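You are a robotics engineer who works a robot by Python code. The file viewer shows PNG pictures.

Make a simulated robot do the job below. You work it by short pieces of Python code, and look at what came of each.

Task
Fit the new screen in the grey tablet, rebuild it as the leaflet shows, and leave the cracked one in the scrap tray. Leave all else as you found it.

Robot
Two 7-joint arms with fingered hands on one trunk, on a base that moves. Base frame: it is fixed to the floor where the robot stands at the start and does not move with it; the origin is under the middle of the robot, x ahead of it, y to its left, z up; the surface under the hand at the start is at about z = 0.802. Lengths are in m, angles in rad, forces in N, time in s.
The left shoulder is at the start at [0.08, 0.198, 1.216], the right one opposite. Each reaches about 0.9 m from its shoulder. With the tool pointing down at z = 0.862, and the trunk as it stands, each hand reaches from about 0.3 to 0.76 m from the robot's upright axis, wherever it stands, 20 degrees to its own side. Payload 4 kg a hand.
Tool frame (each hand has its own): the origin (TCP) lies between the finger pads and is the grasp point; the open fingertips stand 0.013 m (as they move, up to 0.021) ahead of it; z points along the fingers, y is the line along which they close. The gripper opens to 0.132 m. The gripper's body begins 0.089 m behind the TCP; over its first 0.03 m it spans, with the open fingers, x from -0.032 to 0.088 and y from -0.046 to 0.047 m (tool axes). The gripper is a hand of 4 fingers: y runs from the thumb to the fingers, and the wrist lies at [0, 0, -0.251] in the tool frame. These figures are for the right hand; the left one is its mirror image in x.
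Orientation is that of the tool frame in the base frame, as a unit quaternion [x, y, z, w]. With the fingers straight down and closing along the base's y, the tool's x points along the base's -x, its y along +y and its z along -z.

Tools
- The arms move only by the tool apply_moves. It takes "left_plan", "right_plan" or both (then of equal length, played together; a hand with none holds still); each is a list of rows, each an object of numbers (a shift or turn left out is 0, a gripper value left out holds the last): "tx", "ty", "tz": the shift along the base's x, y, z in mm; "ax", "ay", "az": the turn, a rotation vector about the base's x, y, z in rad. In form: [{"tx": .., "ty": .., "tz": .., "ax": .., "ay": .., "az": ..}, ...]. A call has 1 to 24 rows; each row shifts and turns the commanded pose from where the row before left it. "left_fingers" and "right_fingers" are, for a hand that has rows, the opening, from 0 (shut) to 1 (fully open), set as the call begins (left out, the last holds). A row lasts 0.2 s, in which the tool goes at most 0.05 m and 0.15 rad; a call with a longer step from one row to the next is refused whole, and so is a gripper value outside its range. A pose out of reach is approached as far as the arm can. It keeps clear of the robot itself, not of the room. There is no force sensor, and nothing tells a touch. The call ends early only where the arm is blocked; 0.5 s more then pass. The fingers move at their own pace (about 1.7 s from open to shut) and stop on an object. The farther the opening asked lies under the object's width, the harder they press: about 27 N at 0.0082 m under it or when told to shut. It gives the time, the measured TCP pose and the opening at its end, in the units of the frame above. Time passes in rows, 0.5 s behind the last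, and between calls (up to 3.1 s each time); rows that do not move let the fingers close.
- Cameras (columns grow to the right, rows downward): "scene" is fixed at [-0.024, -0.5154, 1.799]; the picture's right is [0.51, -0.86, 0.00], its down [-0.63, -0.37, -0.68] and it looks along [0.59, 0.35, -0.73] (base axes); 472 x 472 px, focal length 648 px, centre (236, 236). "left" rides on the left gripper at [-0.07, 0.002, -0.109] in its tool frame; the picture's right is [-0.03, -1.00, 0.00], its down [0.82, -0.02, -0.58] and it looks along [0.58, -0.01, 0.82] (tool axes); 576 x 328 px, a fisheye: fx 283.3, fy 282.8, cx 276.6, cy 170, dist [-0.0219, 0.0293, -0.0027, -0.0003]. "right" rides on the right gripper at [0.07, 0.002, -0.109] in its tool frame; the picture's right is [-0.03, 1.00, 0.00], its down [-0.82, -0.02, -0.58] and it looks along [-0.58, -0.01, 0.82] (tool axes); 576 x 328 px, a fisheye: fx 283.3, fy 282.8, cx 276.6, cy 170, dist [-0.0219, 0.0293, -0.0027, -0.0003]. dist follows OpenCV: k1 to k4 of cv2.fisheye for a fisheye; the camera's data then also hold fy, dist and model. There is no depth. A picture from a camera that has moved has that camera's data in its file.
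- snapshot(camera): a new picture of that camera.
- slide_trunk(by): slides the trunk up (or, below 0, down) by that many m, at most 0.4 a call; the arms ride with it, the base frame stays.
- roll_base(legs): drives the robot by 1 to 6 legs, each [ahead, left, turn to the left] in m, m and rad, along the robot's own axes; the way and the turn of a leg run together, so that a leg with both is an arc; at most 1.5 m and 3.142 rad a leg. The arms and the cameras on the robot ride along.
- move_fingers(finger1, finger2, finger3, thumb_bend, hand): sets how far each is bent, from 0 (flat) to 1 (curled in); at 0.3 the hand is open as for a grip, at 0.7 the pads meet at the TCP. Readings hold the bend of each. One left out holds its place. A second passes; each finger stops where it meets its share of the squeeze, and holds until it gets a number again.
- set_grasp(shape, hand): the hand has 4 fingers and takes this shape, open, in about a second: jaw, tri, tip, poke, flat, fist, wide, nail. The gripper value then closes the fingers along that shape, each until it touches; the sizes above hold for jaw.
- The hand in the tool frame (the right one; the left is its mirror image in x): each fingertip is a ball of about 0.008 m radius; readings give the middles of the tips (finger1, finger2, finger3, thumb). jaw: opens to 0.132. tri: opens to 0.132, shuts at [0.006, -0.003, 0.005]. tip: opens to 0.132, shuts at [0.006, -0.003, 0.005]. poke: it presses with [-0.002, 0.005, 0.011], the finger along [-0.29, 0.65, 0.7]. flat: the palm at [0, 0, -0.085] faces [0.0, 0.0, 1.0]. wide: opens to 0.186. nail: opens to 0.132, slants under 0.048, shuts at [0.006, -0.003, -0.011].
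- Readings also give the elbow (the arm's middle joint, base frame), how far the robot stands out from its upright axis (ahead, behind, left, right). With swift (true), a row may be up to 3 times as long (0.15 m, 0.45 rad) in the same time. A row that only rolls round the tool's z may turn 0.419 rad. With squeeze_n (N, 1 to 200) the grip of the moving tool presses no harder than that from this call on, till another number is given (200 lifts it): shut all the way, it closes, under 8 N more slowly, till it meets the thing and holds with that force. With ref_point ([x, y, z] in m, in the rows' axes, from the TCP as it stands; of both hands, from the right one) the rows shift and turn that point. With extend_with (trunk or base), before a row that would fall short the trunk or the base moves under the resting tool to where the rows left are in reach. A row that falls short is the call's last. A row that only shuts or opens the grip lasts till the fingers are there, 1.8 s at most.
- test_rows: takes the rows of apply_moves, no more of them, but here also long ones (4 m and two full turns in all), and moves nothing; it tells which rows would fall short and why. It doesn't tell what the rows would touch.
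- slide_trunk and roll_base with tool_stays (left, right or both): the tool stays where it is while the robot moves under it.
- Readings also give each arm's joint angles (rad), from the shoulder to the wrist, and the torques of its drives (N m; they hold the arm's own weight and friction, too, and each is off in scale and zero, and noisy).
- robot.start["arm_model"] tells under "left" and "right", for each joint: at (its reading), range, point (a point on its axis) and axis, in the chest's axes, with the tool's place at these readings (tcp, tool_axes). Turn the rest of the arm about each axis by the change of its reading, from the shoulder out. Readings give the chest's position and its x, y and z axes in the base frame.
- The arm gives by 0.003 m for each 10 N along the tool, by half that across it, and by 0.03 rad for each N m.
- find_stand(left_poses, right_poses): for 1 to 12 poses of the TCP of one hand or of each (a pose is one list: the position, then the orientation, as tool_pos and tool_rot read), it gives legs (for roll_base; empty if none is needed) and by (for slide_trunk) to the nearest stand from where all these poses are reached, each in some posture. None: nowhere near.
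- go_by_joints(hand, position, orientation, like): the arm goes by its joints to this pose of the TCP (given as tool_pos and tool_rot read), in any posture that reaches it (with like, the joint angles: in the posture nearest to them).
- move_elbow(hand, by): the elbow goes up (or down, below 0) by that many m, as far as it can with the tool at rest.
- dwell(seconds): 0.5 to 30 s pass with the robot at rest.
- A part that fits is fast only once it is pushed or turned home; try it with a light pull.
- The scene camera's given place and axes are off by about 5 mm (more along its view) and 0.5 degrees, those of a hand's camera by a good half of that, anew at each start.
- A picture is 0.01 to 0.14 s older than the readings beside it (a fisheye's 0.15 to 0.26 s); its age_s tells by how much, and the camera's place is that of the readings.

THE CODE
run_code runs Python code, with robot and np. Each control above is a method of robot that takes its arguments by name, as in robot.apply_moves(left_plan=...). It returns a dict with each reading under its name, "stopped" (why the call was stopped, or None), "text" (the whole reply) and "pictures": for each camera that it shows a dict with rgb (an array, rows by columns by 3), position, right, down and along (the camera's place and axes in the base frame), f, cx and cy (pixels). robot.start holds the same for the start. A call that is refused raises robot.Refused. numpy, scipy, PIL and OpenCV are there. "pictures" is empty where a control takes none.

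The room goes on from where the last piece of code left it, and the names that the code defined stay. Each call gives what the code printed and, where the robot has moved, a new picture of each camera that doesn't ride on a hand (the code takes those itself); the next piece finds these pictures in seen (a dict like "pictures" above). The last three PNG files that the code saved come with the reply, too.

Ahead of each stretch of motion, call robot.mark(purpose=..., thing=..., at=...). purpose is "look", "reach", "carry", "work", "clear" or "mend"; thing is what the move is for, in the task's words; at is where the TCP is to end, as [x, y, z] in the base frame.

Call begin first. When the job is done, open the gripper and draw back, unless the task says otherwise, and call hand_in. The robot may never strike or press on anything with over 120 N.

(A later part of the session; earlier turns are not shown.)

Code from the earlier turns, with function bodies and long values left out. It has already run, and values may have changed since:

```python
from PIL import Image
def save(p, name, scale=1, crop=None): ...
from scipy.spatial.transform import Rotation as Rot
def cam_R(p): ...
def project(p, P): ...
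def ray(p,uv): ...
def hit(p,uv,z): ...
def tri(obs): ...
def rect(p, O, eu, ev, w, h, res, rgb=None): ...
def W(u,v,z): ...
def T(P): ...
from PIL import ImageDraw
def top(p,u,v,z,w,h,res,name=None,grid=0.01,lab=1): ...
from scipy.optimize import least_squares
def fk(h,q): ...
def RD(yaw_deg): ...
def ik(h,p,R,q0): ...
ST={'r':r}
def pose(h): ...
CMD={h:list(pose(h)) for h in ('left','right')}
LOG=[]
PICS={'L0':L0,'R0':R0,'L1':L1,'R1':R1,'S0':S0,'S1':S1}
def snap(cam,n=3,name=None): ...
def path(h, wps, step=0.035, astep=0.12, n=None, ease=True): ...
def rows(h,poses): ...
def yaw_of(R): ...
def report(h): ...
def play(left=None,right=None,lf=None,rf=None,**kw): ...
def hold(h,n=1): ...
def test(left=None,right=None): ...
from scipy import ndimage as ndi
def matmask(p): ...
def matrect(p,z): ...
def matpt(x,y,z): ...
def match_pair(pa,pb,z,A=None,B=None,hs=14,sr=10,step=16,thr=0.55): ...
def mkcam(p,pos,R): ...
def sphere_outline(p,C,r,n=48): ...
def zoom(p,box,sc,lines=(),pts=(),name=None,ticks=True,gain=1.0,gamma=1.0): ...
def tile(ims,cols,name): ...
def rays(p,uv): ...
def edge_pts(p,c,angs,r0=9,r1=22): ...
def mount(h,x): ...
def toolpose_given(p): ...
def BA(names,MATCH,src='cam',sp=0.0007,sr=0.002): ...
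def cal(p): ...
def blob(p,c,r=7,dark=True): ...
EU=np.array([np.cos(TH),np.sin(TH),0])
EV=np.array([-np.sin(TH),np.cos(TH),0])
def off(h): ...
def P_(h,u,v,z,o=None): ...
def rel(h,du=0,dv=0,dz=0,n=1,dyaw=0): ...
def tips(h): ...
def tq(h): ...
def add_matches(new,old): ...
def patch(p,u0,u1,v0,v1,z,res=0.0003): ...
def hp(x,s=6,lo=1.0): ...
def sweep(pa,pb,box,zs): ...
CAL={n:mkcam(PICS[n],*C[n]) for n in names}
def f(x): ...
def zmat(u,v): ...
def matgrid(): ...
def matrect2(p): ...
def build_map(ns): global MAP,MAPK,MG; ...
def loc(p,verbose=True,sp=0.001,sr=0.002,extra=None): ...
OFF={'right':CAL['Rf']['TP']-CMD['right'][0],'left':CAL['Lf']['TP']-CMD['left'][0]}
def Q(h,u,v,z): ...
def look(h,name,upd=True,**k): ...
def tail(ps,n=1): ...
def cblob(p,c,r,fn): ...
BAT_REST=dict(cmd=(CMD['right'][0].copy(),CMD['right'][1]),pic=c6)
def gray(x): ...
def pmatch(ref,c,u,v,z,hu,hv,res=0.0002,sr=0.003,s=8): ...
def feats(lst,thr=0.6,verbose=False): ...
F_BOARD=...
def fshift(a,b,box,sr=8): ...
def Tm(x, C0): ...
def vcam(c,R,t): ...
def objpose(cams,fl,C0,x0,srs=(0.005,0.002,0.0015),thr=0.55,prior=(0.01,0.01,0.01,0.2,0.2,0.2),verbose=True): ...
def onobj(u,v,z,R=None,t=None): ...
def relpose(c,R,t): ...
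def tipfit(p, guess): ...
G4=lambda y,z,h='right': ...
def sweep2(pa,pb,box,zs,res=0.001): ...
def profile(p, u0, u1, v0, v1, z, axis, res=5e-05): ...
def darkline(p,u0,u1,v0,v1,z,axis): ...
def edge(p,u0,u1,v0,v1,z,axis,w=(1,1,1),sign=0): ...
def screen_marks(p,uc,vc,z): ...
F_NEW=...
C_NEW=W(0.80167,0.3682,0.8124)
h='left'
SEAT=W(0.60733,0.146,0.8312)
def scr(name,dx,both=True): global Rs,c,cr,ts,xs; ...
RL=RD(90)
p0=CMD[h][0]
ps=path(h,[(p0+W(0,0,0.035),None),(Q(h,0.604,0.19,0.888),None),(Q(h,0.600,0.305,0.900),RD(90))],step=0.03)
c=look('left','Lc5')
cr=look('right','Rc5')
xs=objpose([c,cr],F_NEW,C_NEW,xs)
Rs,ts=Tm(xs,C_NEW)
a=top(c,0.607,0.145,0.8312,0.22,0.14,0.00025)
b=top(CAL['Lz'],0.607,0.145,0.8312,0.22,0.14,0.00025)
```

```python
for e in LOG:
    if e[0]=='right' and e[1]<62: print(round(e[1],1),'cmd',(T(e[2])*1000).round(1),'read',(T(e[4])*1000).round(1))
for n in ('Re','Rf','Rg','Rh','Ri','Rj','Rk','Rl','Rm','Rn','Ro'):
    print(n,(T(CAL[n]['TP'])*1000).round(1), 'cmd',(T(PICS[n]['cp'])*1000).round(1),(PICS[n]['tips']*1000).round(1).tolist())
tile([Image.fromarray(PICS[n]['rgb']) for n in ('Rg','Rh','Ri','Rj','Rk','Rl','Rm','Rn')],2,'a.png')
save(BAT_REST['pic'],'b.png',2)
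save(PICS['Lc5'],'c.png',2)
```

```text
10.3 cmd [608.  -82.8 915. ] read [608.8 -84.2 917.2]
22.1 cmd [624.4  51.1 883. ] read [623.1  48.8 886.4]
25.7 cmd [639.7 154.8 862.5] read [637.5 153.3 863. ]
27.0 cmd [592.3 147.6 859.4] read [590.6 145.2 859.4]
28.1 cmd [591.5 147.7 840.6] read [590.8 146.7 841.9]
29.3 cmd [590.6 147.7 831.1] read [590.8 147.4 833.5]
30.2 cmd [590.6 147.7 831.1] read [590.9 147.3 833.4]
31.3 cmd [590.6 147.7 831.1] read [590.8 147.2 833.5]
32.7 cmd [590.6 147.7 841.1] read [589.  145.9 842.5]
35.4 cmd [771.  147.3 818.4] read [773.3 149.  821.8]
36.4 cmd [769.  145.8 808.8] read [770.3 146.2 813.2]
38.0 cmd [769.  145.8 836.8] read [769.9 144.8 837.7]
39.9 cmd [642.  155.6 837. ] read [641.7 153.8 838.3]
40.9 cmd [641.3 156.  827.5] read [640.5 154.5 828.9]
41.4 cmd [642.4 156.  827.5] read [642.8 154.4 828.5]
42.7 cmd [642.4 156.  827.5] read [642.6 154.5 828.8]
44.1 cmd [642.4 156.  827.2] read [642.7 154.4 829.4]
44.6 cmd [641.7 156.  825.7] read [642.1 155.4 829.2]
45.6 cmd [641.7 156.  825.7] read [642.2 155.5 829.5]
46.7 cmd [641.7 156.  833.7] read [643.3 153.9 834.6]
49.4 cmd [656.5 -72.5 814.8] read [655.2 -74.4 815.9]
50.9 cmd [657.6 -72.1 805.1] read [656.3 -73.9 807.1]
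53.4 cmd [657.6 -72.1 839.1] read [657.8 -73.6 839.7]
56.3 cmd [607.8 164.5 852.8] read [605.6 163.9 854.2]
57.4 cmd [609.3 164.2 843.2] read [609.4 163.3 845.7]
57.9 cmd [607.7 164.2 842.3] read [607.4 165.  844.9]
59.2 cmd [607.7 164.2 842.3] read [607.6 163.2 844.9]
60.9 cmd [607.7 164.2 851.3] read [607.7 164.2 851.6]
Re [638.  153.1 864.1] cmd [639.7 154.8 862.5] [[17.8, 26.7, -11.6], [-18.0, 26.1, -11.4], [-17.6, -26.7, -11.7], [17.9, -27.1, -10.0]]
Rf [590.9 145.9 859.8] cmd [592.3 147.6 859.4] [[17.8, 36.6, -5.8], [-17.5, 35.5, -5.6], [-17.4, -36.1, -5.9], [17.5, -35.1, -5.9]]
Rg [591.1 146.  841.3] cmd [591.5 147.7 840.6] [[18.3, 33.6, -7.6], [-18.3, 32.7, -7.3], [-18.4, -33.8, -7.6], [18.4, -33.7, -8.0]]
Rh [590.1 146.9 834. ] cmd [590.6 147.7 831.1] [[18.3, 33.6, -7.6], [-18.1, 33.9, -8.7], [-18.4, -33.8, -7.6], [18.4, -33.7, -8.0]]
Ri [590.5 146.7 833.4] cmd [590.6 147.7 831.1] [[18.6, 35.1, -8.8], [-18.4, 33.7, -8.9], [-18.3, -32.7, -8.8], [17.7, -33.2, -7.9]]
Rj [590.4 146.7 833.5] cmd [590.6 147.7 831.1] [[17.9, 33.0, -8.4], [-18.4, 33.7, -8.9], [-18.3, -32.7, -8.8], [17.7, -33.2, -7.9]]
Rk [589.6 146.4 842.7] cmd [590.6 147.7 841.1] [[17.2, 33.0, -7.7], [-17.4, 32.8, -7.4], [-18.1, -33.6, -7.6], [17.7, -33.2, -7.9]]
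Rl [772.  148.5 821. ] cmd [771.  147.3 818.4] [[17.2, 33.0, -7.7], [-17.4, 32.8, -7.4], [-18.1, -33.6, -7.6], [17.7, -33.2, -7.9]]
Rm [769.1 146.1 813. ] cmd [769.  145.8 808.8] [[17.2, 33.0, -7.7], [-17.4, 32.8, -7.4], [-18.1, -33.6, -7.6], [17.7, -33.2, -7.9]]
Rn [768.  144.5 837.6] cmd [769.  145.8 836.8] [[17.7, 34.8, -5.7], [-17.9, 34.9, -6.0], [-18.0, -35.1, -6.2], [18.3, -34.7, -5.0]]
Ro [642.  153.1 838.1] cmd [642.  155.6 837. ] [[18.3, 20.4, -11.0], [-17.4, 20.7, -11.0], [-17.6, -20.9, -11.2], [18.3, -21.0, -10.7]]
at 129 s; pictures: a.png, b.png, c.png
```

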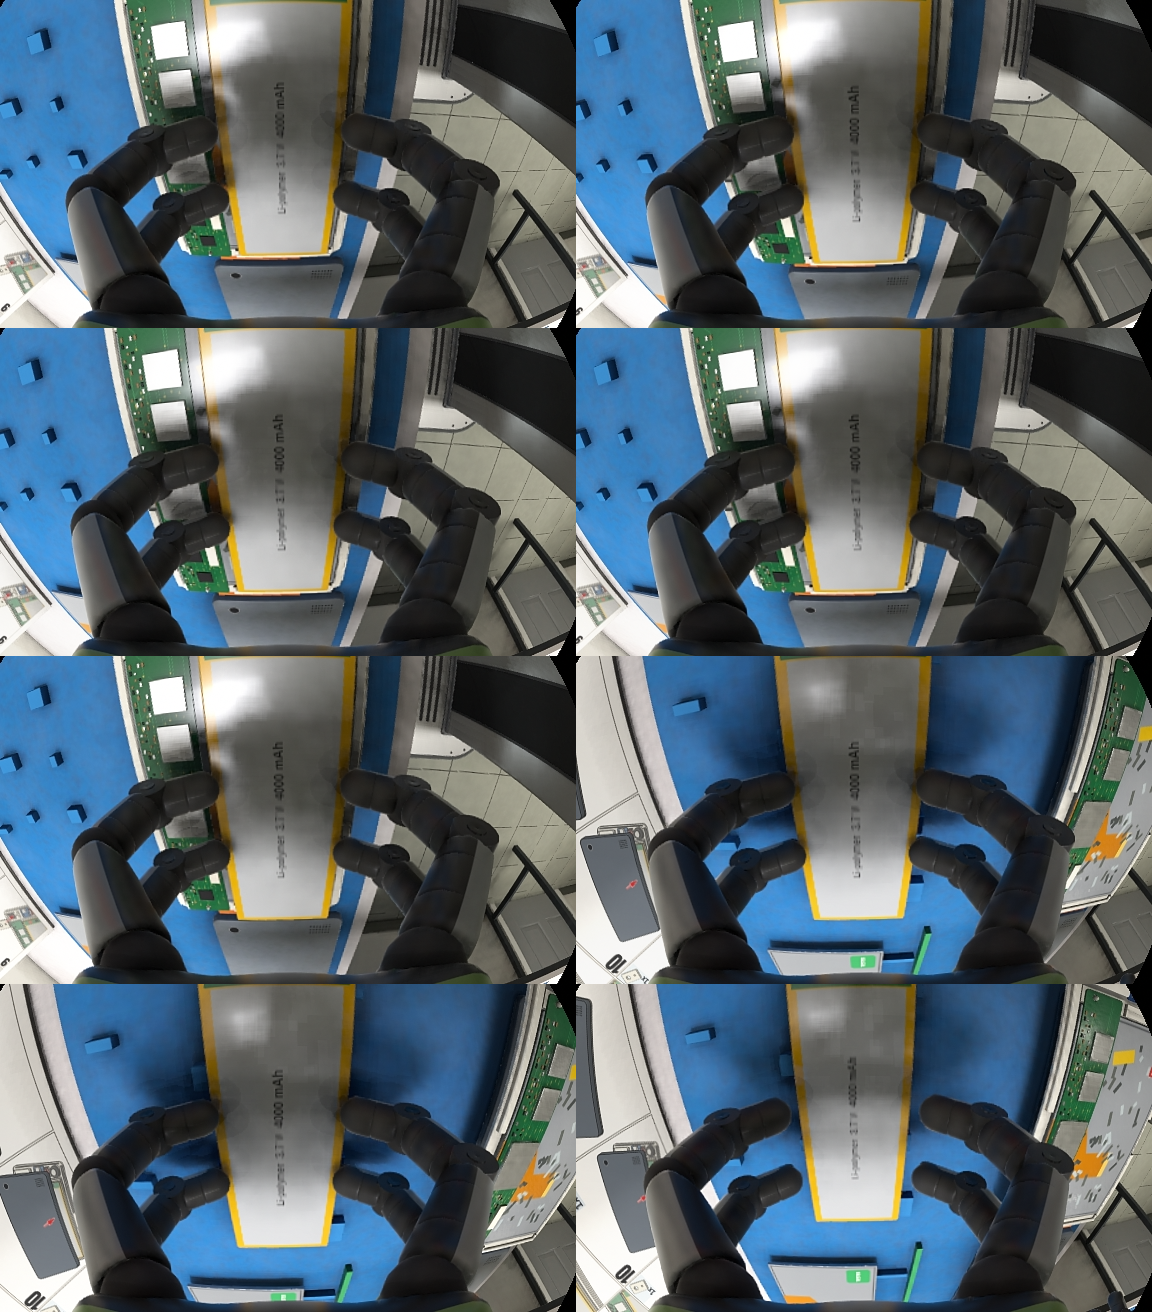

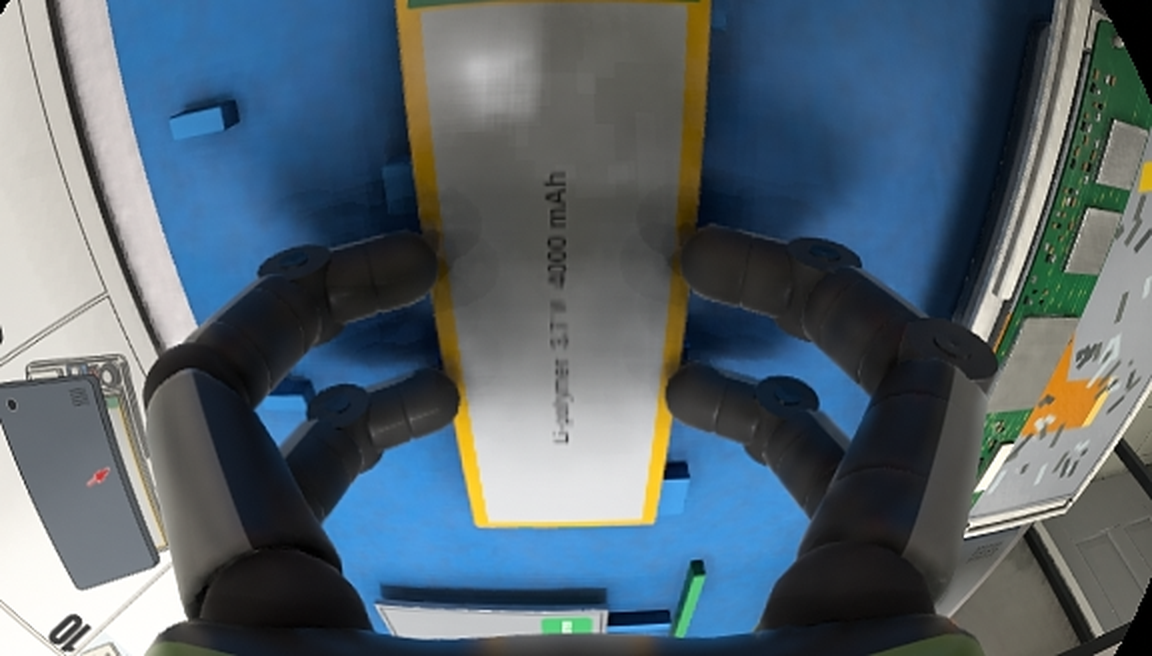

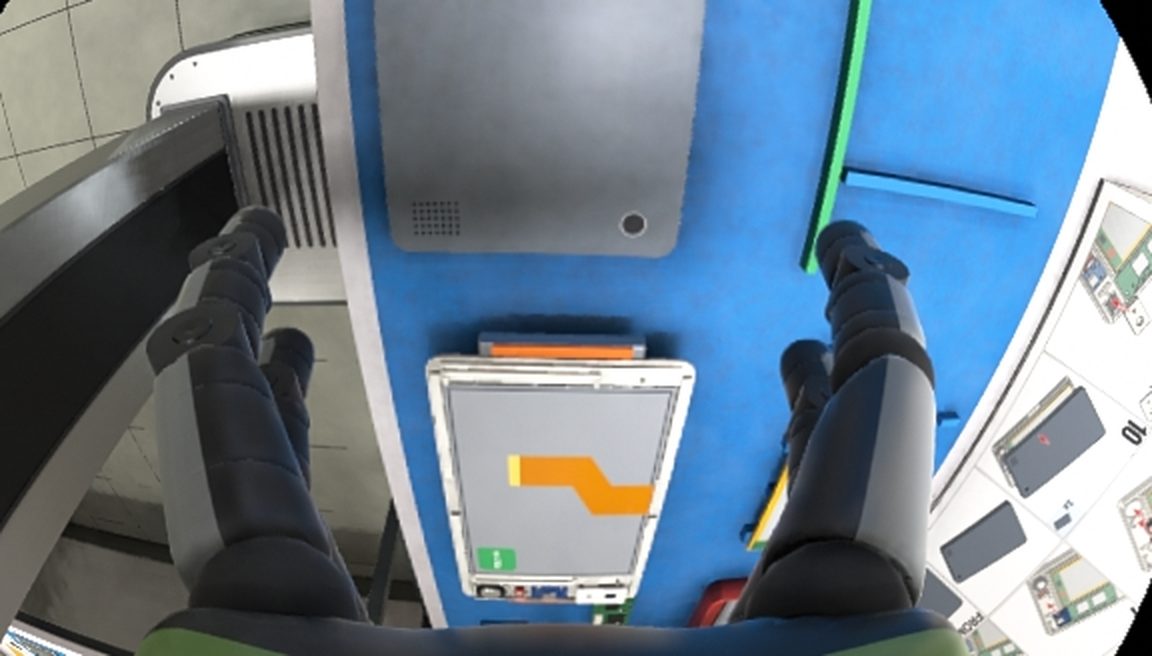

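```python
print(F_BOARD); print(F_NEW)
ims=[top(CAL[n],0.605,0.145,0.835,0.2,0.12,0.0003) for n in ('Rc','Lc','Rf','Rg','Re','Lf')]
tile(ims,2,'a.png')
```

```text
[('Ro', 0.645, 0.194, 0.8326, 0.009, 0.009), ('Ro', 0.641, 0.216, 0.8326, 0.008, 0.008), ('Ro', 0.646, 0.177, 0.8325, 0.007, 0.007), ('Ro', 0.652, 0.127, 0.8325, 0.004, 0.008), ('Ro', 0.651, 0.098, 0.8325, 0.004, 0.008), ('Ro', 0.632, 0.193, 0.8338, 0.005, 0.013)]
[('LS', 0.781, 0.4015, 0.8124, 0.006, 0.005), ('LS', 0.781, 0.382, 0.8124, 0.006, 0.005), ('LS', 0.818, 0.401, 0.8124, 0.006, 0.006), ('LS', 0.829, 0.38, 0.8124, 0.006, 0.006), ('LS', 0.81, 0.38, 0.8124, 0.006, 0.006), ('LS', 0.822, 0.357, 0.8124, 0.006, 0.006), ('LS', 0.769, 0.31, 0.8124, 0.014, 0.015), ('LS', 0.845, 0.2975, 0.8124, 0.006, 0.006)]
at 129 s; pictures: a.png
```

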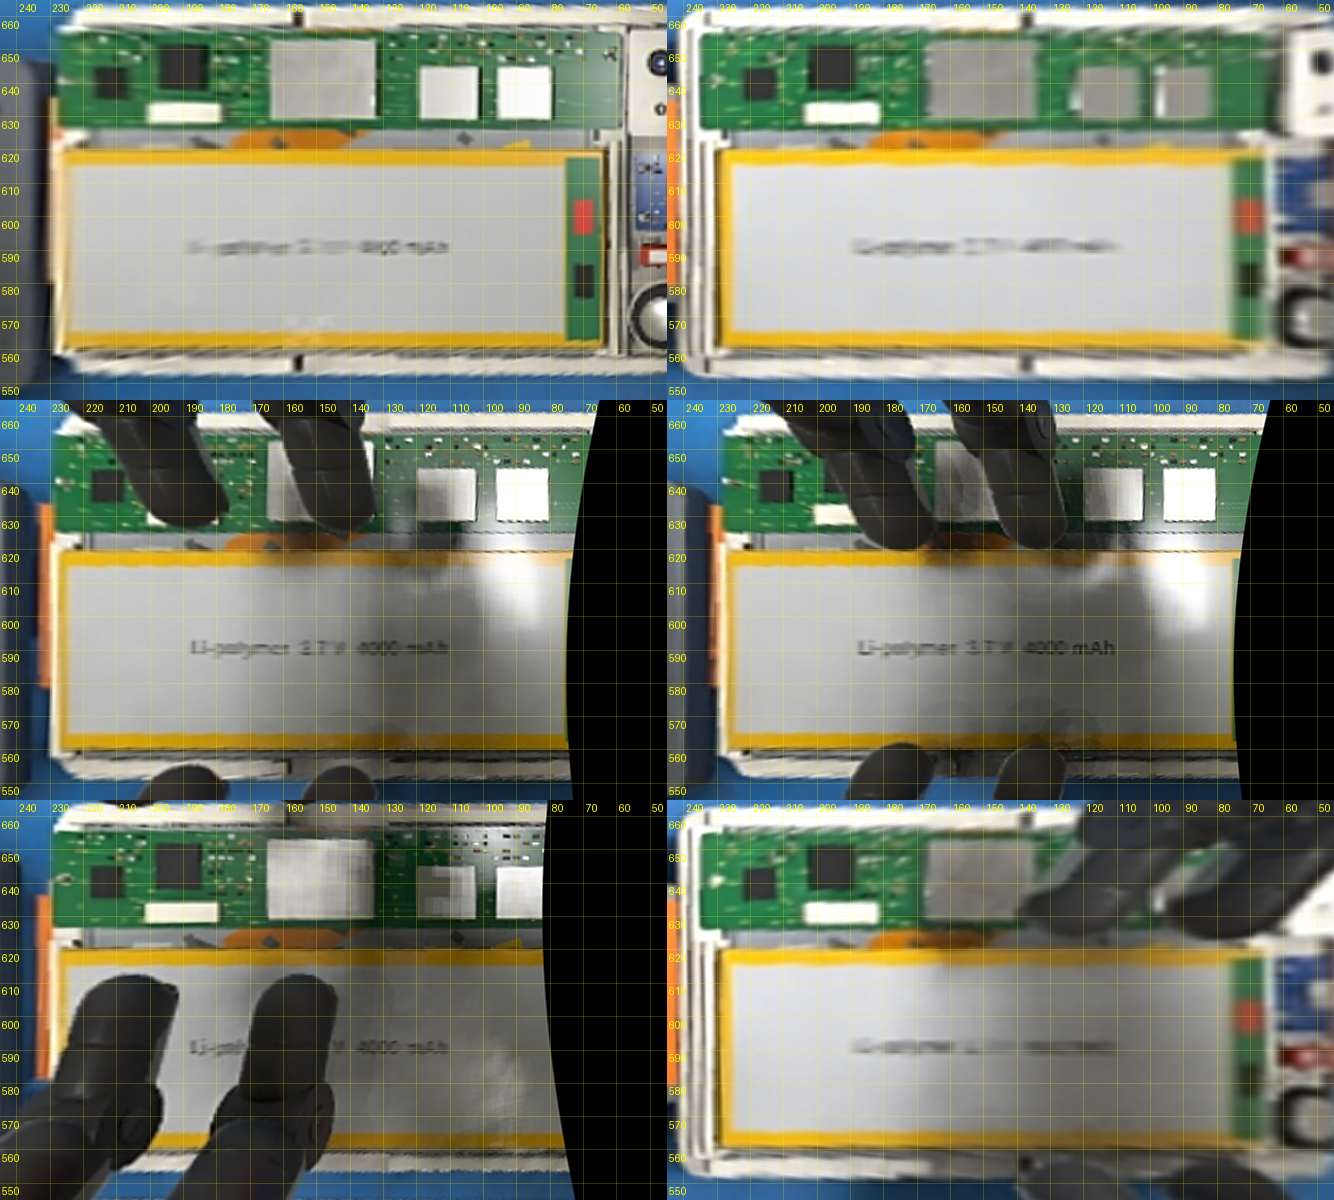

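```python
def emeas(vc,e,c0=None,sr=0.0016):
    ax,s0,t0,t1,z,w,sg=e; s0=s0 if c0 is None else c0
    if ax=='u': s,v=profile(vc,s0-sr,s0+sr,t0,t1,z,'u')
    else: s,v=profile(vc,t0,t1,s0-sr,s0+sr,z,'v')
    if w=='Y': y=(v[:,0]-v[:,2])/(v[:,0]+v[:,2]+20)
    elif w=='G': y=(v[:,1]-v[:,0])/(v[:,1]+v[:,0]+20)
    else: y=np.log(v.sum(1)+30)
    g=ndi.gaussian_filter1d(y,6,order=1,mode='nearest')*sg; i=g.argmax()
    if i<4 or i>len(g)-5: return None,0
    k=g>0.6*g[i]; lab,_=ndi.label(k); k=lab==lab[i]
    return float((s[k]*g[k]).sum()/g[k].sum()), float(g[i]/0.00005/1000)
def eref(c,E,sr=0.002):
    out=[]
    for e in E:
        s,g=emeas(c,e,sr=sr)
        if s is not None and g>0.03: out.append((e[0],s)+tuple(e[2:]))
    return out
def epose(pairs,C0,x0,srs=(0.003,0.002,0.0015),prior=(0.01,0.01,0.01,0.02,0.02,0.2),verbose=True,gmin=0.03):
    x=np.array(x0,float); x00=x.copy()
    for sr in srs:
        R,t=Tm(x,C0); ob=[]
        for c,E in pairs:
            vc=vcam(c,R,t)
            for e in E:
                s,g=emeas(vc,e,sr=sr)
                if s is None or g<gmin: continue
                m=(e[2]+e[3])/2; X=W(s,m,e[4]) if e[0]=='u' else W(m,s,e[4]); q=project(vc,X)
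                if not(3<q[0]<573 and 2<q[1]<315): continue
                o=np.array(c['position']); dvec=R@X+t-o
                X2=X+(EU if e[0]=='u' else EV)*0.001; ppm=np.linalg.norm(project(vc,X2)-q)
                ob.append((o,dvec,e,ppm,c))
        def res(x):
            R,t=Tm(x,C0); out=[]
            for o,dvec,e,ppm,c in ob:
                oo=R.T@(o-t); dd=R.T@dvec; X=T(oo+dd*(e[4]-oo[2])/dd[2]); out.append(((X[0] if e[0]=='u' else X[1])-e[1])*1000*ppm)
            return np.array(out)
        def f(x):
            e=res(x)/0.25; return np.r_[e/(1+(e/1.5)**2)**0.35,(x-x00)/np.array(prior)]
        s_=least_squares(f,x,x_scale=0.001); x=s_.x
    sd=np.sqrt(np.diag(np.linalg.inv(s_.jac.T@s_.jac))); e=res(x)
    if verbose: print('edges',[sum(o[4] is c for o in ob) for c,E in pairs],'med px %.2f'%np.median(np.abs(e)),'shift mm',(x[:3]*1000).round(2),'rot deg',np.degrees(x[3:]).round(2),'sd',(sd[:3]*1000).round(2),np.degrees(sd[3:]).round(2))
    return x
zb=0.835
EB=[('u',0.6155,a,a+0.01,zb,'Y',1) for a in (0.082,0.105,0.118,0.185,0.198,0.212)]+[('u',0.5648,a,a+0.01,zb,'Y',-1) for a in (0.082,0.095,0.108,0.185,0.198,0.212)]+[('v',0.2250,a,a+0.012,zb,'Y',1) for a in (0.568,0.584,0.600)]+[('v',0.0752,a,a+0.01,zb,'G',-1) for a in (0.567,0.585,0.604)]
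for n in ('Rg','Rh','Rf','Rc','Lc','Lf'):
    print(n,[None if emeas(CAL[n],e,sr=0.002)[0] is None else round(emeas(CAL[n],e,sr=0.002)[0]*1000,2) for e in EB])
EBR=eref(CAL['Rg'],EB); EBL=eref(CAL['Lc'],EB); C_BAT=W(0.5901,0.14615,0.835)
for n,x0 in (('Rf',(0,0,0)),('Rj',(0,0,0)),('Rk',(-0.0008,0,0.009)),('Rm',(0.1787,0,-0.0211)),('Rn',(0.1787,0,-0.0211))):
    x=epose([(CAL[n],EBR)],C_BAT,np.r_[x0,0,0,0]); relpose(CAL[n],*Tm(x,C_BAT))
xbat=x
```

```text
Rg [615.4, 615.33, 615.33, 615.58, 615.48, 615.55, 564.85, 564.95, 564.95, 564.85, 564.8, 564.92, 224.74, 224.61, 224.7, 75.45, 75.57, 75.25]
Rh [615.19, 615.12, 615.2, 615.37, 615.35, 615.38, 564.57, 564.67, 564.65, 564.58, 564.57, 564.65, 224.77, 224.97, 224.78, 76.4, None, 75.33]
Rf [615.27, 615.28, 615.26, 615.46, 615.51, 615.5, 564.7, 564.77, 564.8, 564.69, 564.72, 564.72, 224.73, 224.72, 224.99, 75.58, 75.65, 75.25]
Rc [615.43, 615.58, 615.76, 616.08, 616.04, 615.99, 565.02, 564.97, 564.94, 564.95, 564.99, 565.05, 223.93, 223.96, 224.07, 74.82, 74.95, 74.97]
Lc [615.75, 615.89, 615.87, 616.12, 616.2, 616.01, 565.03, 565.22, 564.89, 565.22, 565.09, 565.01, 225.76, 225.7, 225.83, 74.62, 74.55, 74.96]
Lf [615.75, 616.08, 615.68, 616.18, 616.1, 616.06, 565.38, 565.32, 565.32, 565.21, 565.19, 565.14, 225.79, 225.75, 225.87, 74.93, 74.81, 75.04]
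edges [15] med px 0.04 shift mm [-0.15 -0.22  0.24] rot deg [ 0.06 -0.39 -0.02] sd [0.06 0.52 0.23] [0.26 0.55 0.05]
TCP in object frame [591.24 146.16 859.56] rot deg (u,v,z) [ 0.09  0.31 -0.07]
edges [15] med px 0.04 shift mm [-0.25 -0.08 -0.11] rot deg [ 0.   -0.35  0.01] sd [0.06 0.47 0.16] [0.18 0.48 0.04]
TCP in object frame [590.66 146.73 833.6 ] rot deg (u,v,z) [ 0.07  0.38 -0.1 ]
edges [15] med px 0.04 shift mm [-0.97 -0.51  8.66] rot deg [ 0.18 -0.16 -0.03] sd [0.06 0.47 0.16] [0.18 0.47 0.04]
TCP in object frame [590.57 146.89 834.05] rot deg (u,v,z) [-0.09  0.24 -0.09]
edges [15] med px 0.08 shift mm [178.7   -0.51 -21.35] rot deg [-0.02  0.    0.05] sd [0.06 0.49 0.17] [0.19 0.49 0.05]
TCP in object frame [590.36 146.6  834.31] rot deg (u,v,z) [ 0.1  -0.09 -0.09]
edges [16] med px 0.07 shift mm [178.58  -0.86 -21.11] rot deg [-0.   -0.14 -0.04] sd [0.06 0.12 0.2 ] [0.16 0.56 0.05]
TCP in object frame [589.53 145.4  858.72] rot deg (u,v,z) [ 0.13  0.06 -0.1 ]
at 129 s; pictures: none, as the robot has not moved
```

```python
h='right'
robot.mark(purpose='reach',thing='battery',at=W(0.7688,0.1456,0.8125).tolist())
r=robot.set_grasp(shape='nail',hand='right'); ST['r']=r
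OFF['right']=W(0.0008,0.0007,0.0026)
Rb=Rot.from_quat([-0.5679874,0.82303725,0,0])
ps=path(h,[(Q(h,0.755,0.12,0.862),Rb),(Q(h,0.7688,0.1456,0.838),Rb),(Q(h,0.7688,0.1456,0.8215),Rb)],step=0.028)
play(right=tail(ps,2),rf=0.395); tips(h); tq(h)
c=look('right','Rd1')
xbat=epose([(c,EBR)],C_BAT,xbat); relpose(c,*Tm(xbat,C_BAT))
save(PICS['Rd1'],'a.png',2)
```

```text
right t 133.0 uvz [767.6 142.3 821.1] cmd [768.  144.9 818.9] yaw 90.1 rot err [0.003 0.001 0.003] w 0.052 q [-0.4   0.48  0.49  0.7   2.46  2.04 -0.26] stop None
tips tool [[18.7, 33.5, -8.8], [-17.9, 34.3, -8.5], [-17.8, -34.2, -8.1], [18.9, -34.0, -7.9]]
tips uvz [[734.1, 123.5, 829.9], [733.3, 160.1, 829.7], [801.8, 160.1, 829.2], [801.6, 123.4, 828.9]]
torques [0.6, 15.23, 13.04, 6.9, -0.05, -0.09, 0.07]
loc right n 67 rms px 0.35 TCP [766.51 144.28 820.3 ] yaw 90.10 tool z [-0.0003  0.0032] corr [-1.1  2.  -0.8] sd [0.1  0.1  0.13]
edges [18] med px 0.13 shift mm [178.56  -0.99 -21.28] rot deg [ 0.05 -0.41  0.02] sd [0.06 0.09 0.16] [0.13 0.5  0.05]
TCP in object frame [587.99 145.28 841.6 ] rot deg (u,v,z) [0.13 0.43 0.07]
at 133 s; pictures: scene, a.png
```

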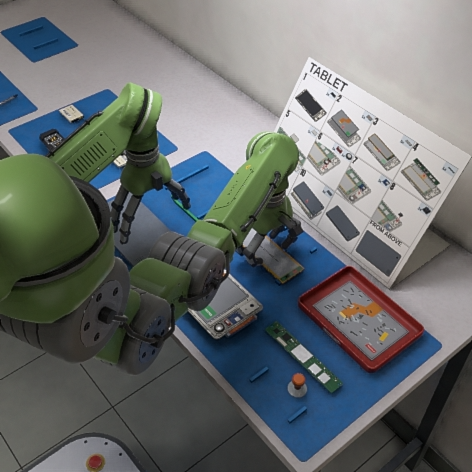

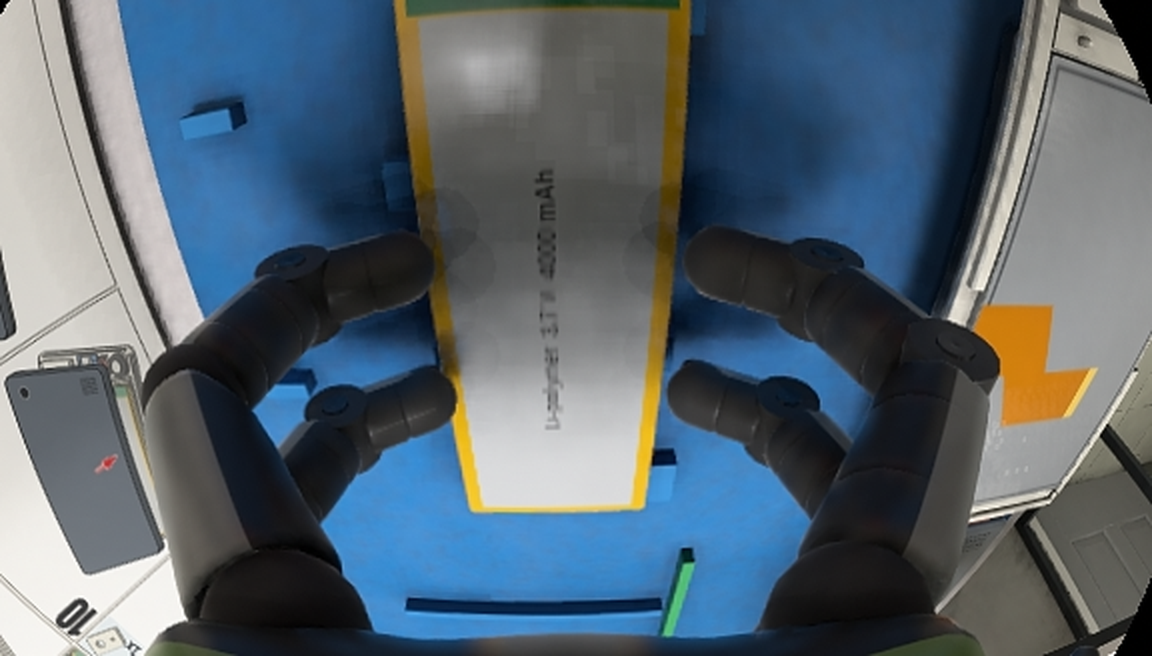

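```python
def bat(name,dx=(0,0,0),both=False):
    global xbat,c,cl
    c=look('right',name,upd=False); prs=[(c,EBR)]
    if both:
        cl=look('left',name+'l',upd=False); epose([(cl,EBL)],C_BAT,xbat+np.r_[dx,0,0,0],prior=(0.01,0.01,0.01,0.003,0.003,0.2))
    xbat=epose(prs,C_BAT,xbat+np.r_[dx,0,0,0]); return relpose(c,*Tm(xbat,C_BAT))
play(right=tail(rel(h,du=0.0018,dv=0.0009,dz=-0.0042,n=2),2)); tq(h)
bat('Rd2');
```

```text
right t 134.0 uvz [768.9 143.2 816.1] cmd [769.8 145.8 814.7] yaw 90.1 rot err [0.003 0.001 0.003] w 0.052 q [-0.4   0.49  0.47  0.69  2.47  2.02 -0.26] stop None
torques [0.55, 15.75, 13.01, 7.0, -0.18, -0.1, 0.05]
loc right n 59 rms px 0.31 TCP [768.29 144.34 816.2 ] yaw 90.08 tool z [-0.0006  0.0032] corr [-0.6  1.1  0.1] sd [0.11 0.12 0.14]
edges [18] med px 0.10 shift mm [178.45  -0.91 -21.46] rot deg [ 0.1  -0.48  0.01] sd [0.06 0.08 0.16] [0.12 0.49 0.05]
TCP in object frame [589.87 145.26 837.66] rot deg (u,v,z) [0.08 0.51 0.07]
at 134 s; pictures: scene
```

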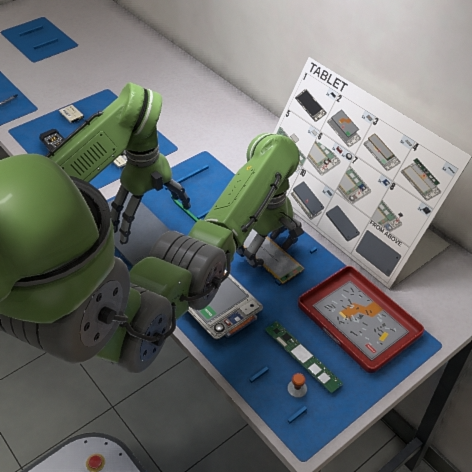

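```python
play(right=tail(rel(h,du=0.0003,dv=0.0002,dz=-0.0055,n=2),2)); tq(h); tips(h)
bat('Rd3');
save(PICS['Rd3'],'a.png',2)
```

```text
right t 134.9 uvz [770.4 145.  814.2] cmd [770.1 146.  809.2] yaw 89.9 rot err [ 0.003 -0.007  0.   ] w 0.0517 q [-0.4   0.5   0.45  0.68  2.48  2.   -0.24] stop None
torques [-0.15, 13.39, 11.07, 6.0, 0.14, -0.05, 0.11]
tips tool [[18.7, 33.5, -8.8], [-17.9, 34.3, -8.5], [-17.8, -34.2, -8.1], [19.0, -33.2, -9.2]]
tips uvz [[736.8, 126.4, 822.7], [736.1, 163.0, 822.5], [804.6, 162.7, 822.6], [803.5, 125.9, 823.6]]
loc right n 57 rms px 0.32 TCP [769.23 144.42 813.39] yaw 90.04 tool z [0.0053 0.0025] corr [-1.2 -0.6 -0.8] sd [0.11 0.12 0.14]
edges [18] med px 0.09 shift mm [178.56  -0.82 -21.46] rot deg [ 0.12 -0.48  0.07] sd [0.06 0.08 0.14] [0.12 0.48 0.05]
TCP in object frame [590.67 145.25 834.85] rot deg (u,v,z) [ 0.02  0.18 -0.03]
at 135 s; pictures: scene, a.png
```

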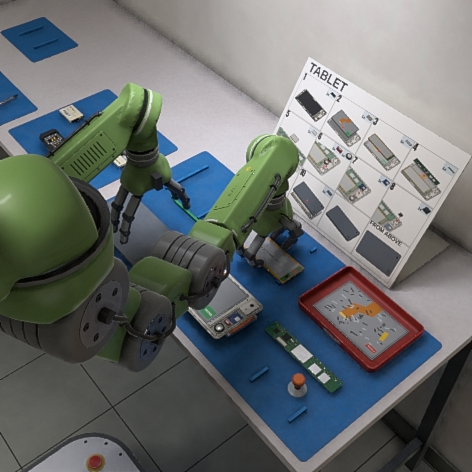

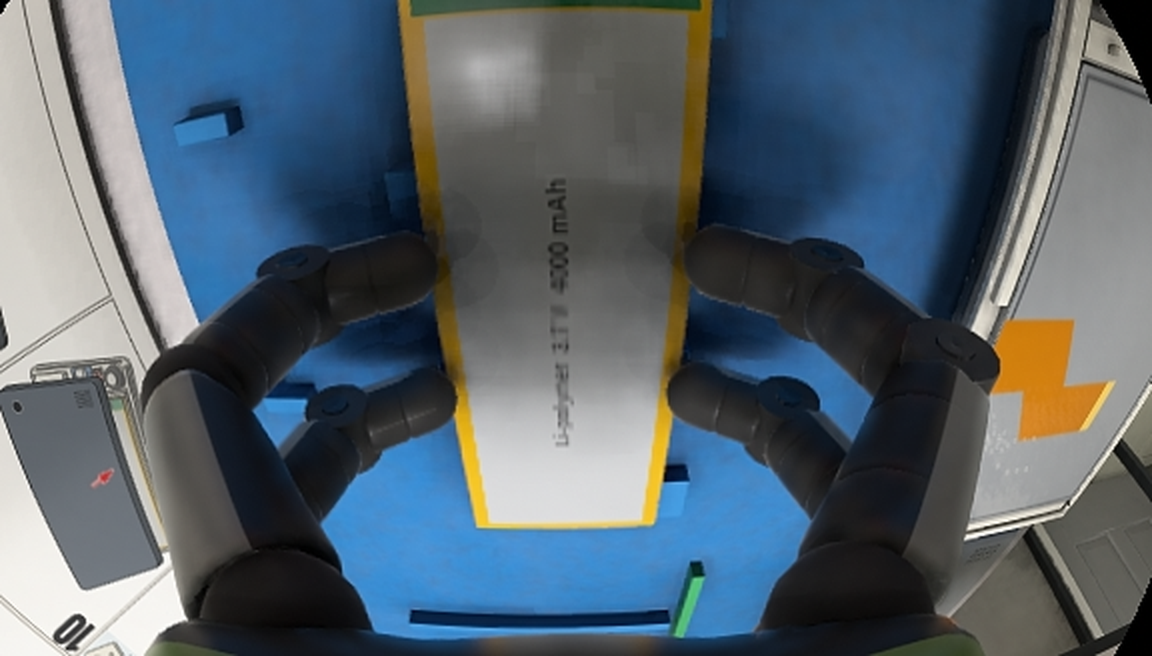

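```python
for n in ('Rg','Rh','Ri','Rj','Rk','Rm','Rd2','Rd3'):
    print(n,end=' '); tipfit(PICS[n],G4(0.0335,-0.008))
ims=[]
for n in ('Rh','Rm','Rd2','Rd3'):
    ims.append(zoom(PICS[n],(180,100,380,225),3,gamma=0.7))
tile(ims,2,'a.png')
for n in ('Rg','Rh','Ri','Rj'):
    x=epose([(CAL[n],EBR)],C_BAT,np.zeros(6),verbose=False); relpose(CAL[n],*Tm(x,C_BAT))
```

```text
Rg tipfit [[18.0, 34.7, -8.2], [-18.0, 34.3, -8.6], [-18.0, -33.7, -9.4], [18.0, -34.1, -9.8]]
Rh tipfit [[18.0, 33.5, -9.8], [-18.0, 34.3, -9.4], [-18.0, -34.1, -9.4], [18.0, -33.9, -9.8]]
Ri tipfit [[18.0, 32.9, -10.6], [-18.0, 34.1, -9.8], [-18.0, -32.9, -10.2], [18.0, -33.5, -9.4]]
Rj tipfit [[18.0, 33.5, -9.8], [-18.0, 34.1, -9.8], [-18.0, -32.9, -10.2], [18.0, -33.5, -9.8]]
Rk tipfit [[18.0, 32.7, -10.2], [-18.0, 33.9, -9.4], [-18.0, -32.9, -9.8], [18.0, -33.5, -9.0]]
Rm tipfit [[18.0, 31.1, -10.6], [-18.0, 33.5, -9.4], [-18.0, -33.3, -9.4], [18.0, -33.7, -8.6]]
Rd2 tipfit [[18.0, 31.1, -5.4], [-18.0, 34.3, -8.6], [-18.0, -34.1, -7.4], [18.0, -31.5, -5.4]]
Rd3 tipfit [[18.0, 34.3, -9.0], [-18.0, 34.1, -9.0], [-18.0, -33.9, -9.4], [18.0, -33.5, -9.4]]
TCP in object frame [591.08 145.98 841.27] rot deg (u,v,z) [ 0.06  0.09 -0.1 ]
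TCP in object frame [590.32 147.   833.77] rot deg (u,v,z) [ 0.12  0.12 -0.09]
TCP in object frame [590.7  146.79 833.52] rot deg (u,v,z) [ 0.07  0.45 -0.1 ]
TCP in object frame [590.66 146.73 833.6 ] rot deg (u,v,z) [ 0.07  0.38 -0.1 ]
at 135 s; pictures: a.png
```

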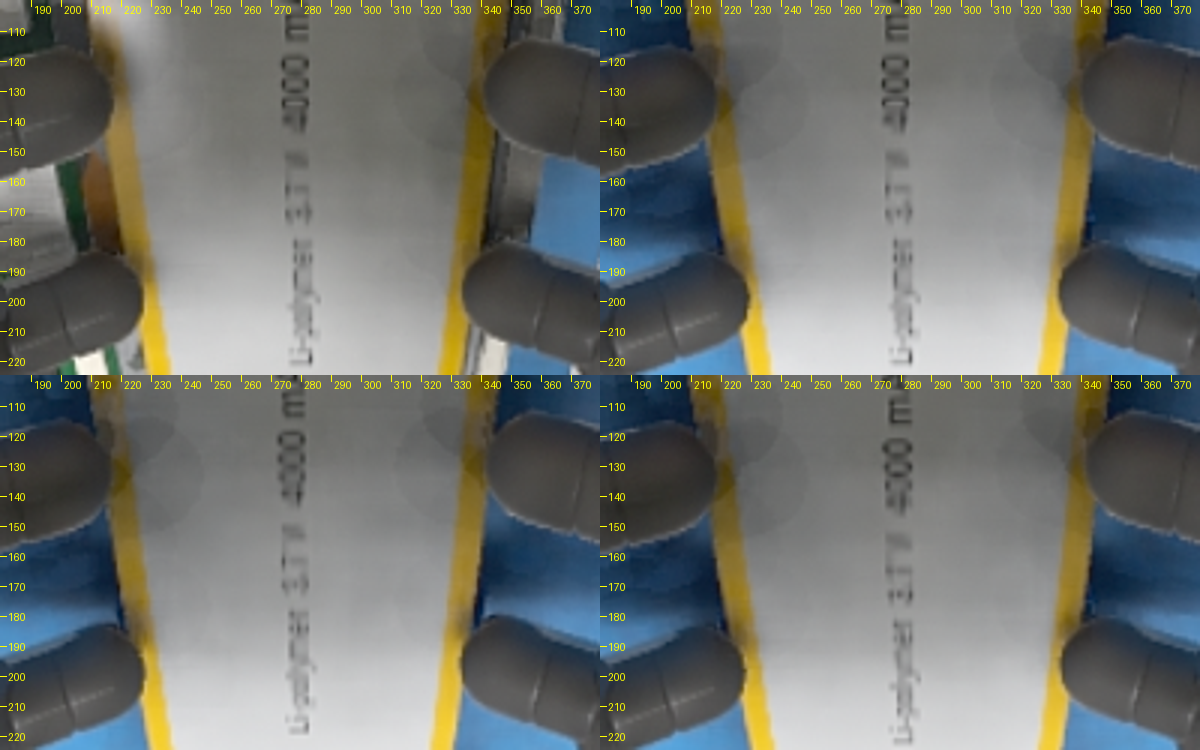

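```python
play(right=hold(h,2),rf=0.42); tq(h); tips(h)
bat('Rd4');
play(right=hold(h,4),rf=0.0,squeeze_n=22); tq(h); tips(h)
bat('Rd5');
save(PICS['Rd5'],'a.png',2)
```

```text
right t 135.8 uvz [770.  145.2 813.9] cmd [770.1 146.  809.2] yaw 90.2 rot err [0.006 0.001 0.004] w 0.0549 q [-0.4   0.5   0.45  0.68  2.48  2.   -0.24] stop None
torques [0.08, 14.57, 11.04, 5.27, 0.1, -0.06, 0.09]
tips tool [[18.0, 35.5, -6.3], [-17.4, 34.5, -5.7], [-17.7, -35.8, -5.8], [18.7, -36.1, -6.2]]
tips uvz [[734.6, 127.1, 820.1], [735.5, 162.5, 819.7], [805.8, 163.0, 819.8], [806.2, 126.6, 820.0]]
loc right n 59 rms px 0.38 TCP [769.07 144.5  812.47] yaw 90.16 tool z [-0.0007  0.0056] corr [-1.  -0.7 -1.4] sd [0.11 0.13 0.14]
edges [18] med px 0.10 shift mm [178.73  -0.89 -21.48] rot deg [0.11 0.02 0.11] sd [0.06 0.08 0.15] [0.12 0.48 0.05]
TCP in object frame [590.34 145.39 833.95] rot deg (u,v,z) [0.21 0.02 0.05]
right t 137.1 uvz [768.7 145.6 813. ] cmd [770.1 146.  809.2] yaw 89.9 rot err [ 0.001 -0.006  0.   ] w 0.0454 q [-0.4   0.5   0.46  0.69  2.48  2.   -0.24] stop None
torques [1.46, 13.74, 11.19, 5.66, -0.54, -0.98, 0.06]
tips tool [[18.5, 30.5, -9.2], [-18.5, 29.2, -8.1], [-17.8, -10.6, -16.6], [18.7, -37.5, -6.2]]
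tips uvz [[738.1, 127.2, 822.0], [739.5, 164.2, 821.0], [779.2, 163.4, 829.7], [806.1, 126.9, 819.4]]
loc right n 54 rms px 0.47 TCP [767.17 145.44 813.87] yaw 90.10 tool z [0.0059 0.0029] corr [-1.5 -0.2  0.9] sd [0.1  0.1  0.12]
edges [16] med px 0.10 shift mm [ 1.8129e+02  3.0000e-02 -2.0810e+01] rot deg [-0.02  0.97 -0.98] sd [0.06 0.1  0.15] [0.12 0.49 0.05]
TCP in object frame [585.9  145.33 834.6 ] rot deg (u,v,z) [ 0.19 -1.31  1.08]
at 137 s; pictures: scene, a.png
```

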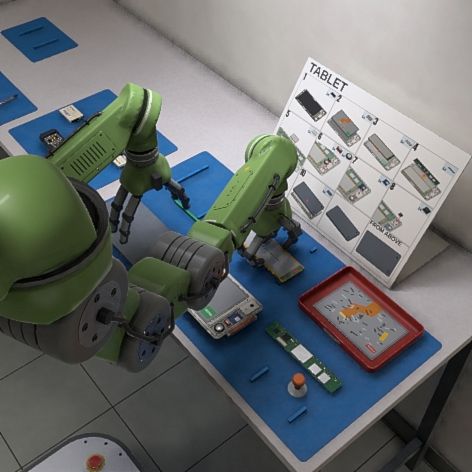

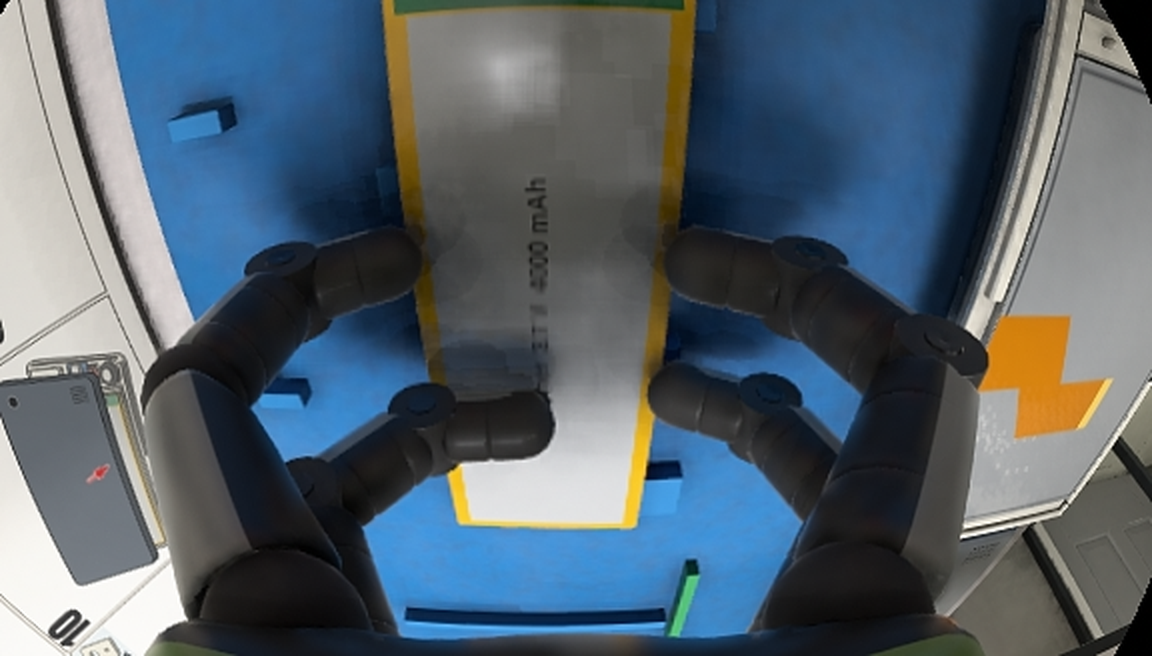

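```python
robot.mark(purpose='mend',thing='battery',at=W(0.771,0.146,0.827).tolist())
p0,q0=CMD[h]
play(right=[(p0+W(0,0,0.002),q0),(p0+W(0.0005,0,0.010),q0),(p0+W(0.001,0,0.022),q0),(p0+W(0.001,0,0.030),q0)],rf=0.44)
r=robot.set_grasp(shape='jaw',hand='right'); ST['r']=r
tips(h)
c=look('right','Rd6')
xbat=epose([(c,EBR)],C_BAT,xbat); relpose(c,*Tm(xbat,C_BAT))
save(PICS['Rd6'],'a.png',2)
```

```text
right t 138.4 uvz [770.1 146.2 841.1] cmd [771.1 146.  839.2] yaw 90.2 rot err [ 0.004 -0.001  0.004] w 0.0571 q [-0.4   0.47  0.54  0.7   2.42  2.11 -0.3 ] stop None
tips tool [[18.2, 72.2, 5.5], [-18.2, 72.6, 6.2], [-18.0, -73.1, 5.3], [17.9, -71.5, 6.1]]
tips uvz [[697.7, 127.8, 835.3], [697.2, 164.2, 834.7], [842.9, 164.4, 835.7], [841.4, 128.5, 834.8]]
loc right n 99 rms px 0.46 TCP [768.04 145.33 841.  ] yaw 90.09 tool z [-0.0006  0.0048] corr [-1.8 -0.9  0.1] sd [0.13 0.12 0.17]
edges [15] med px 0.08 shift mm [181.85  -0.79 -21.37] rot deg [-0.    0.24 -0.95] sd [0.06 0.53 0.25] [0.28 0.56 0.05]
TCP in object frame [586.07 146.06 862.36] rot deg (u,v,z) [ 0.28 -0.2   1.04]
at 139 s; pictures: scene, a.png
```

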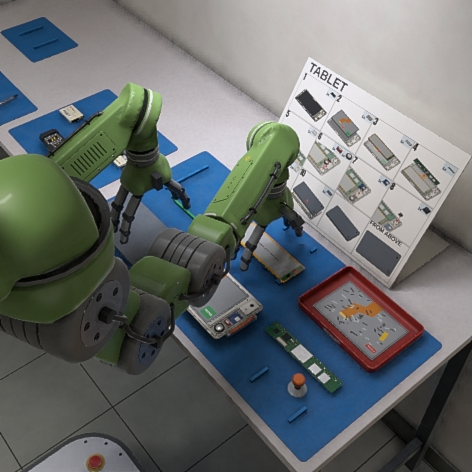

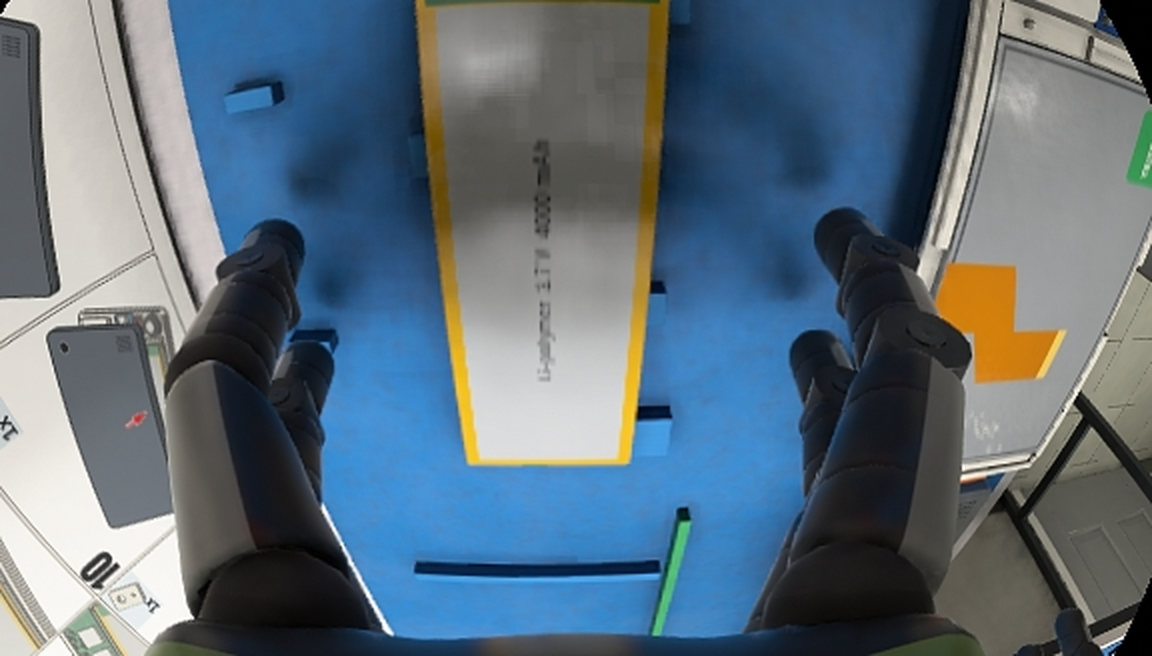

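```python
ims=[]
for n in ('Re','Rc','Lc','Rd6'):
    im=top(CAL[n],0.775,0.146,0.8099,0.2,0.12,0.0003); d=ImageDraw.Draw(im)
    R_,t_=Tm(xbat,C_BAT)
    pts=[T(R_@W(u,v,0.835)+t_) for u,v in ((0.5603,0.065),(0.6199,0.065),(0.6199,0.2273),(0.5603,0.2273),(0.5603,0.065))]
    d.line([(im.width/2-(p[1]-0.146)/0.0003,im.height/2-(p[0]-0.775)/0.0003) for p in pts],fill=(255,0,0))
    ims.append(im)
tile(ims,2,'a.png')
```

```text
at 139 s; pictures: a.png
```

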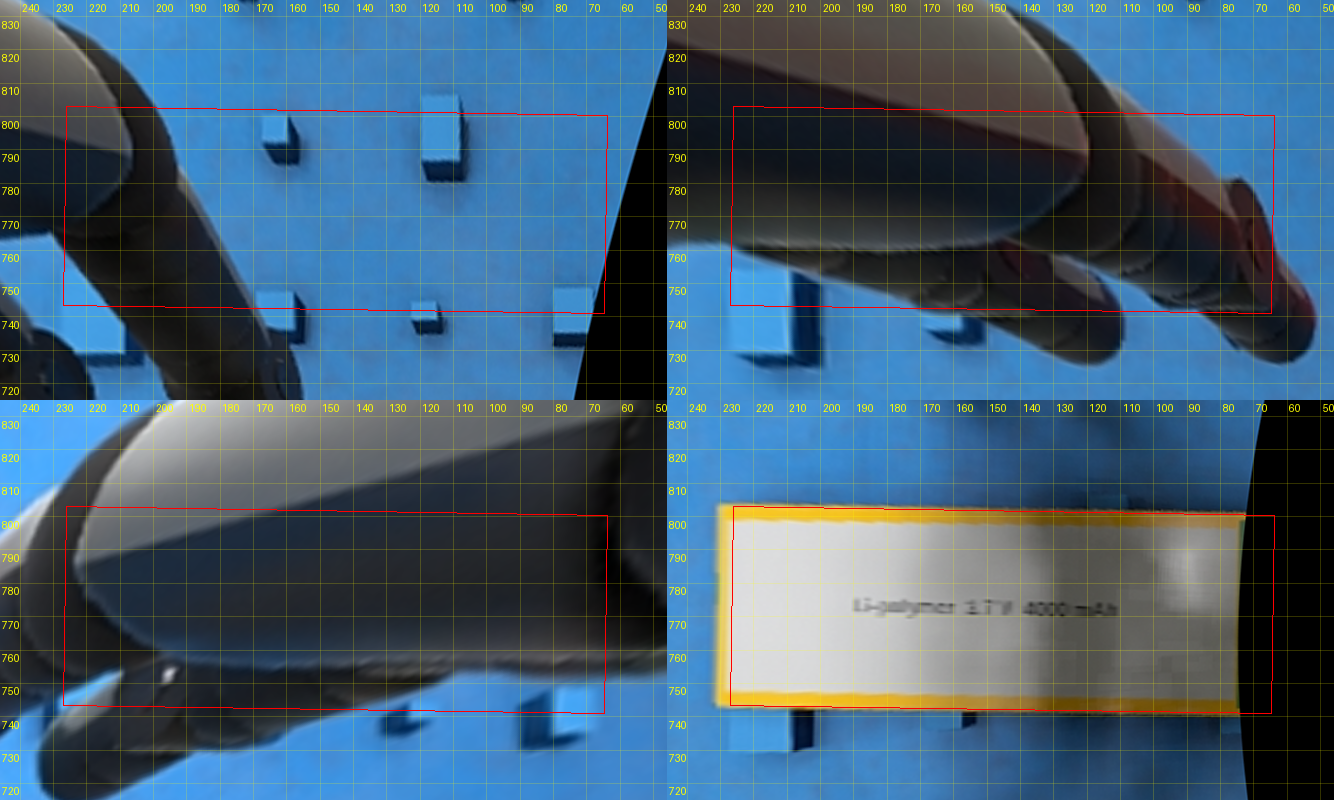

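```python
Rn2=Rot.from_rotvec(W(*np.radians([0,0.1,-1.0])))*CMD[h][1]
play(right=tail(path(h,[(CMD[h][0]+W(0.0036,0.0,-0.0105),Rn2)],n=4),3),rf=0.385); tq(h); tips(h)
bat('Rd7');
save(PICS['Rd7'],'a.png',2)
```

```text
right t 141.3 uvz [774.2 145.  831.1] cmd [774.7 146.  828.7] yaw 88.9 rot err [0.001 0.003 0.   ] w 0.0498 q [-0.4   0.51  0.48  0.68  2.45  2.06 -0.26] stop None
torques [0.09, 16.16, 12.85, 6.38, -0.12, -0.14, 0.07]
tips tool [[18.0, 30.7, 5.2], [-18.5, 31.2, 5.3], [-17.6, -31.4, 5.2], [17.4, -34.8, 6.4]]
tips uvz [[743.1, 127.6, 826.0], [743.3, 164.1, 825.9], [805.9, 162.0, 825.8], [808.6, 127.0, 824.5]]
loc right n 44 rms px 0.43 TCP [772.85 143.85 830.33] yaw 88.94 tool z [-0.0041  0.0025] corr [-1.3 -1.2 -0.8] sd [0.12 0.12 0.16]
edges [16] med px 0.06 shift mm [181.83  -1.   -21.25] rot deg [ 0.01 -0.19 -0.92] sd [0.06 0.11 0.19] [0.15 0.52 0.05]
TCP in object frame [591.09 144.87 851.58] rot deg (u,v,z) [ 0.13  0.42 -0.14]
at 141 s; pictures: scene, a.png
```

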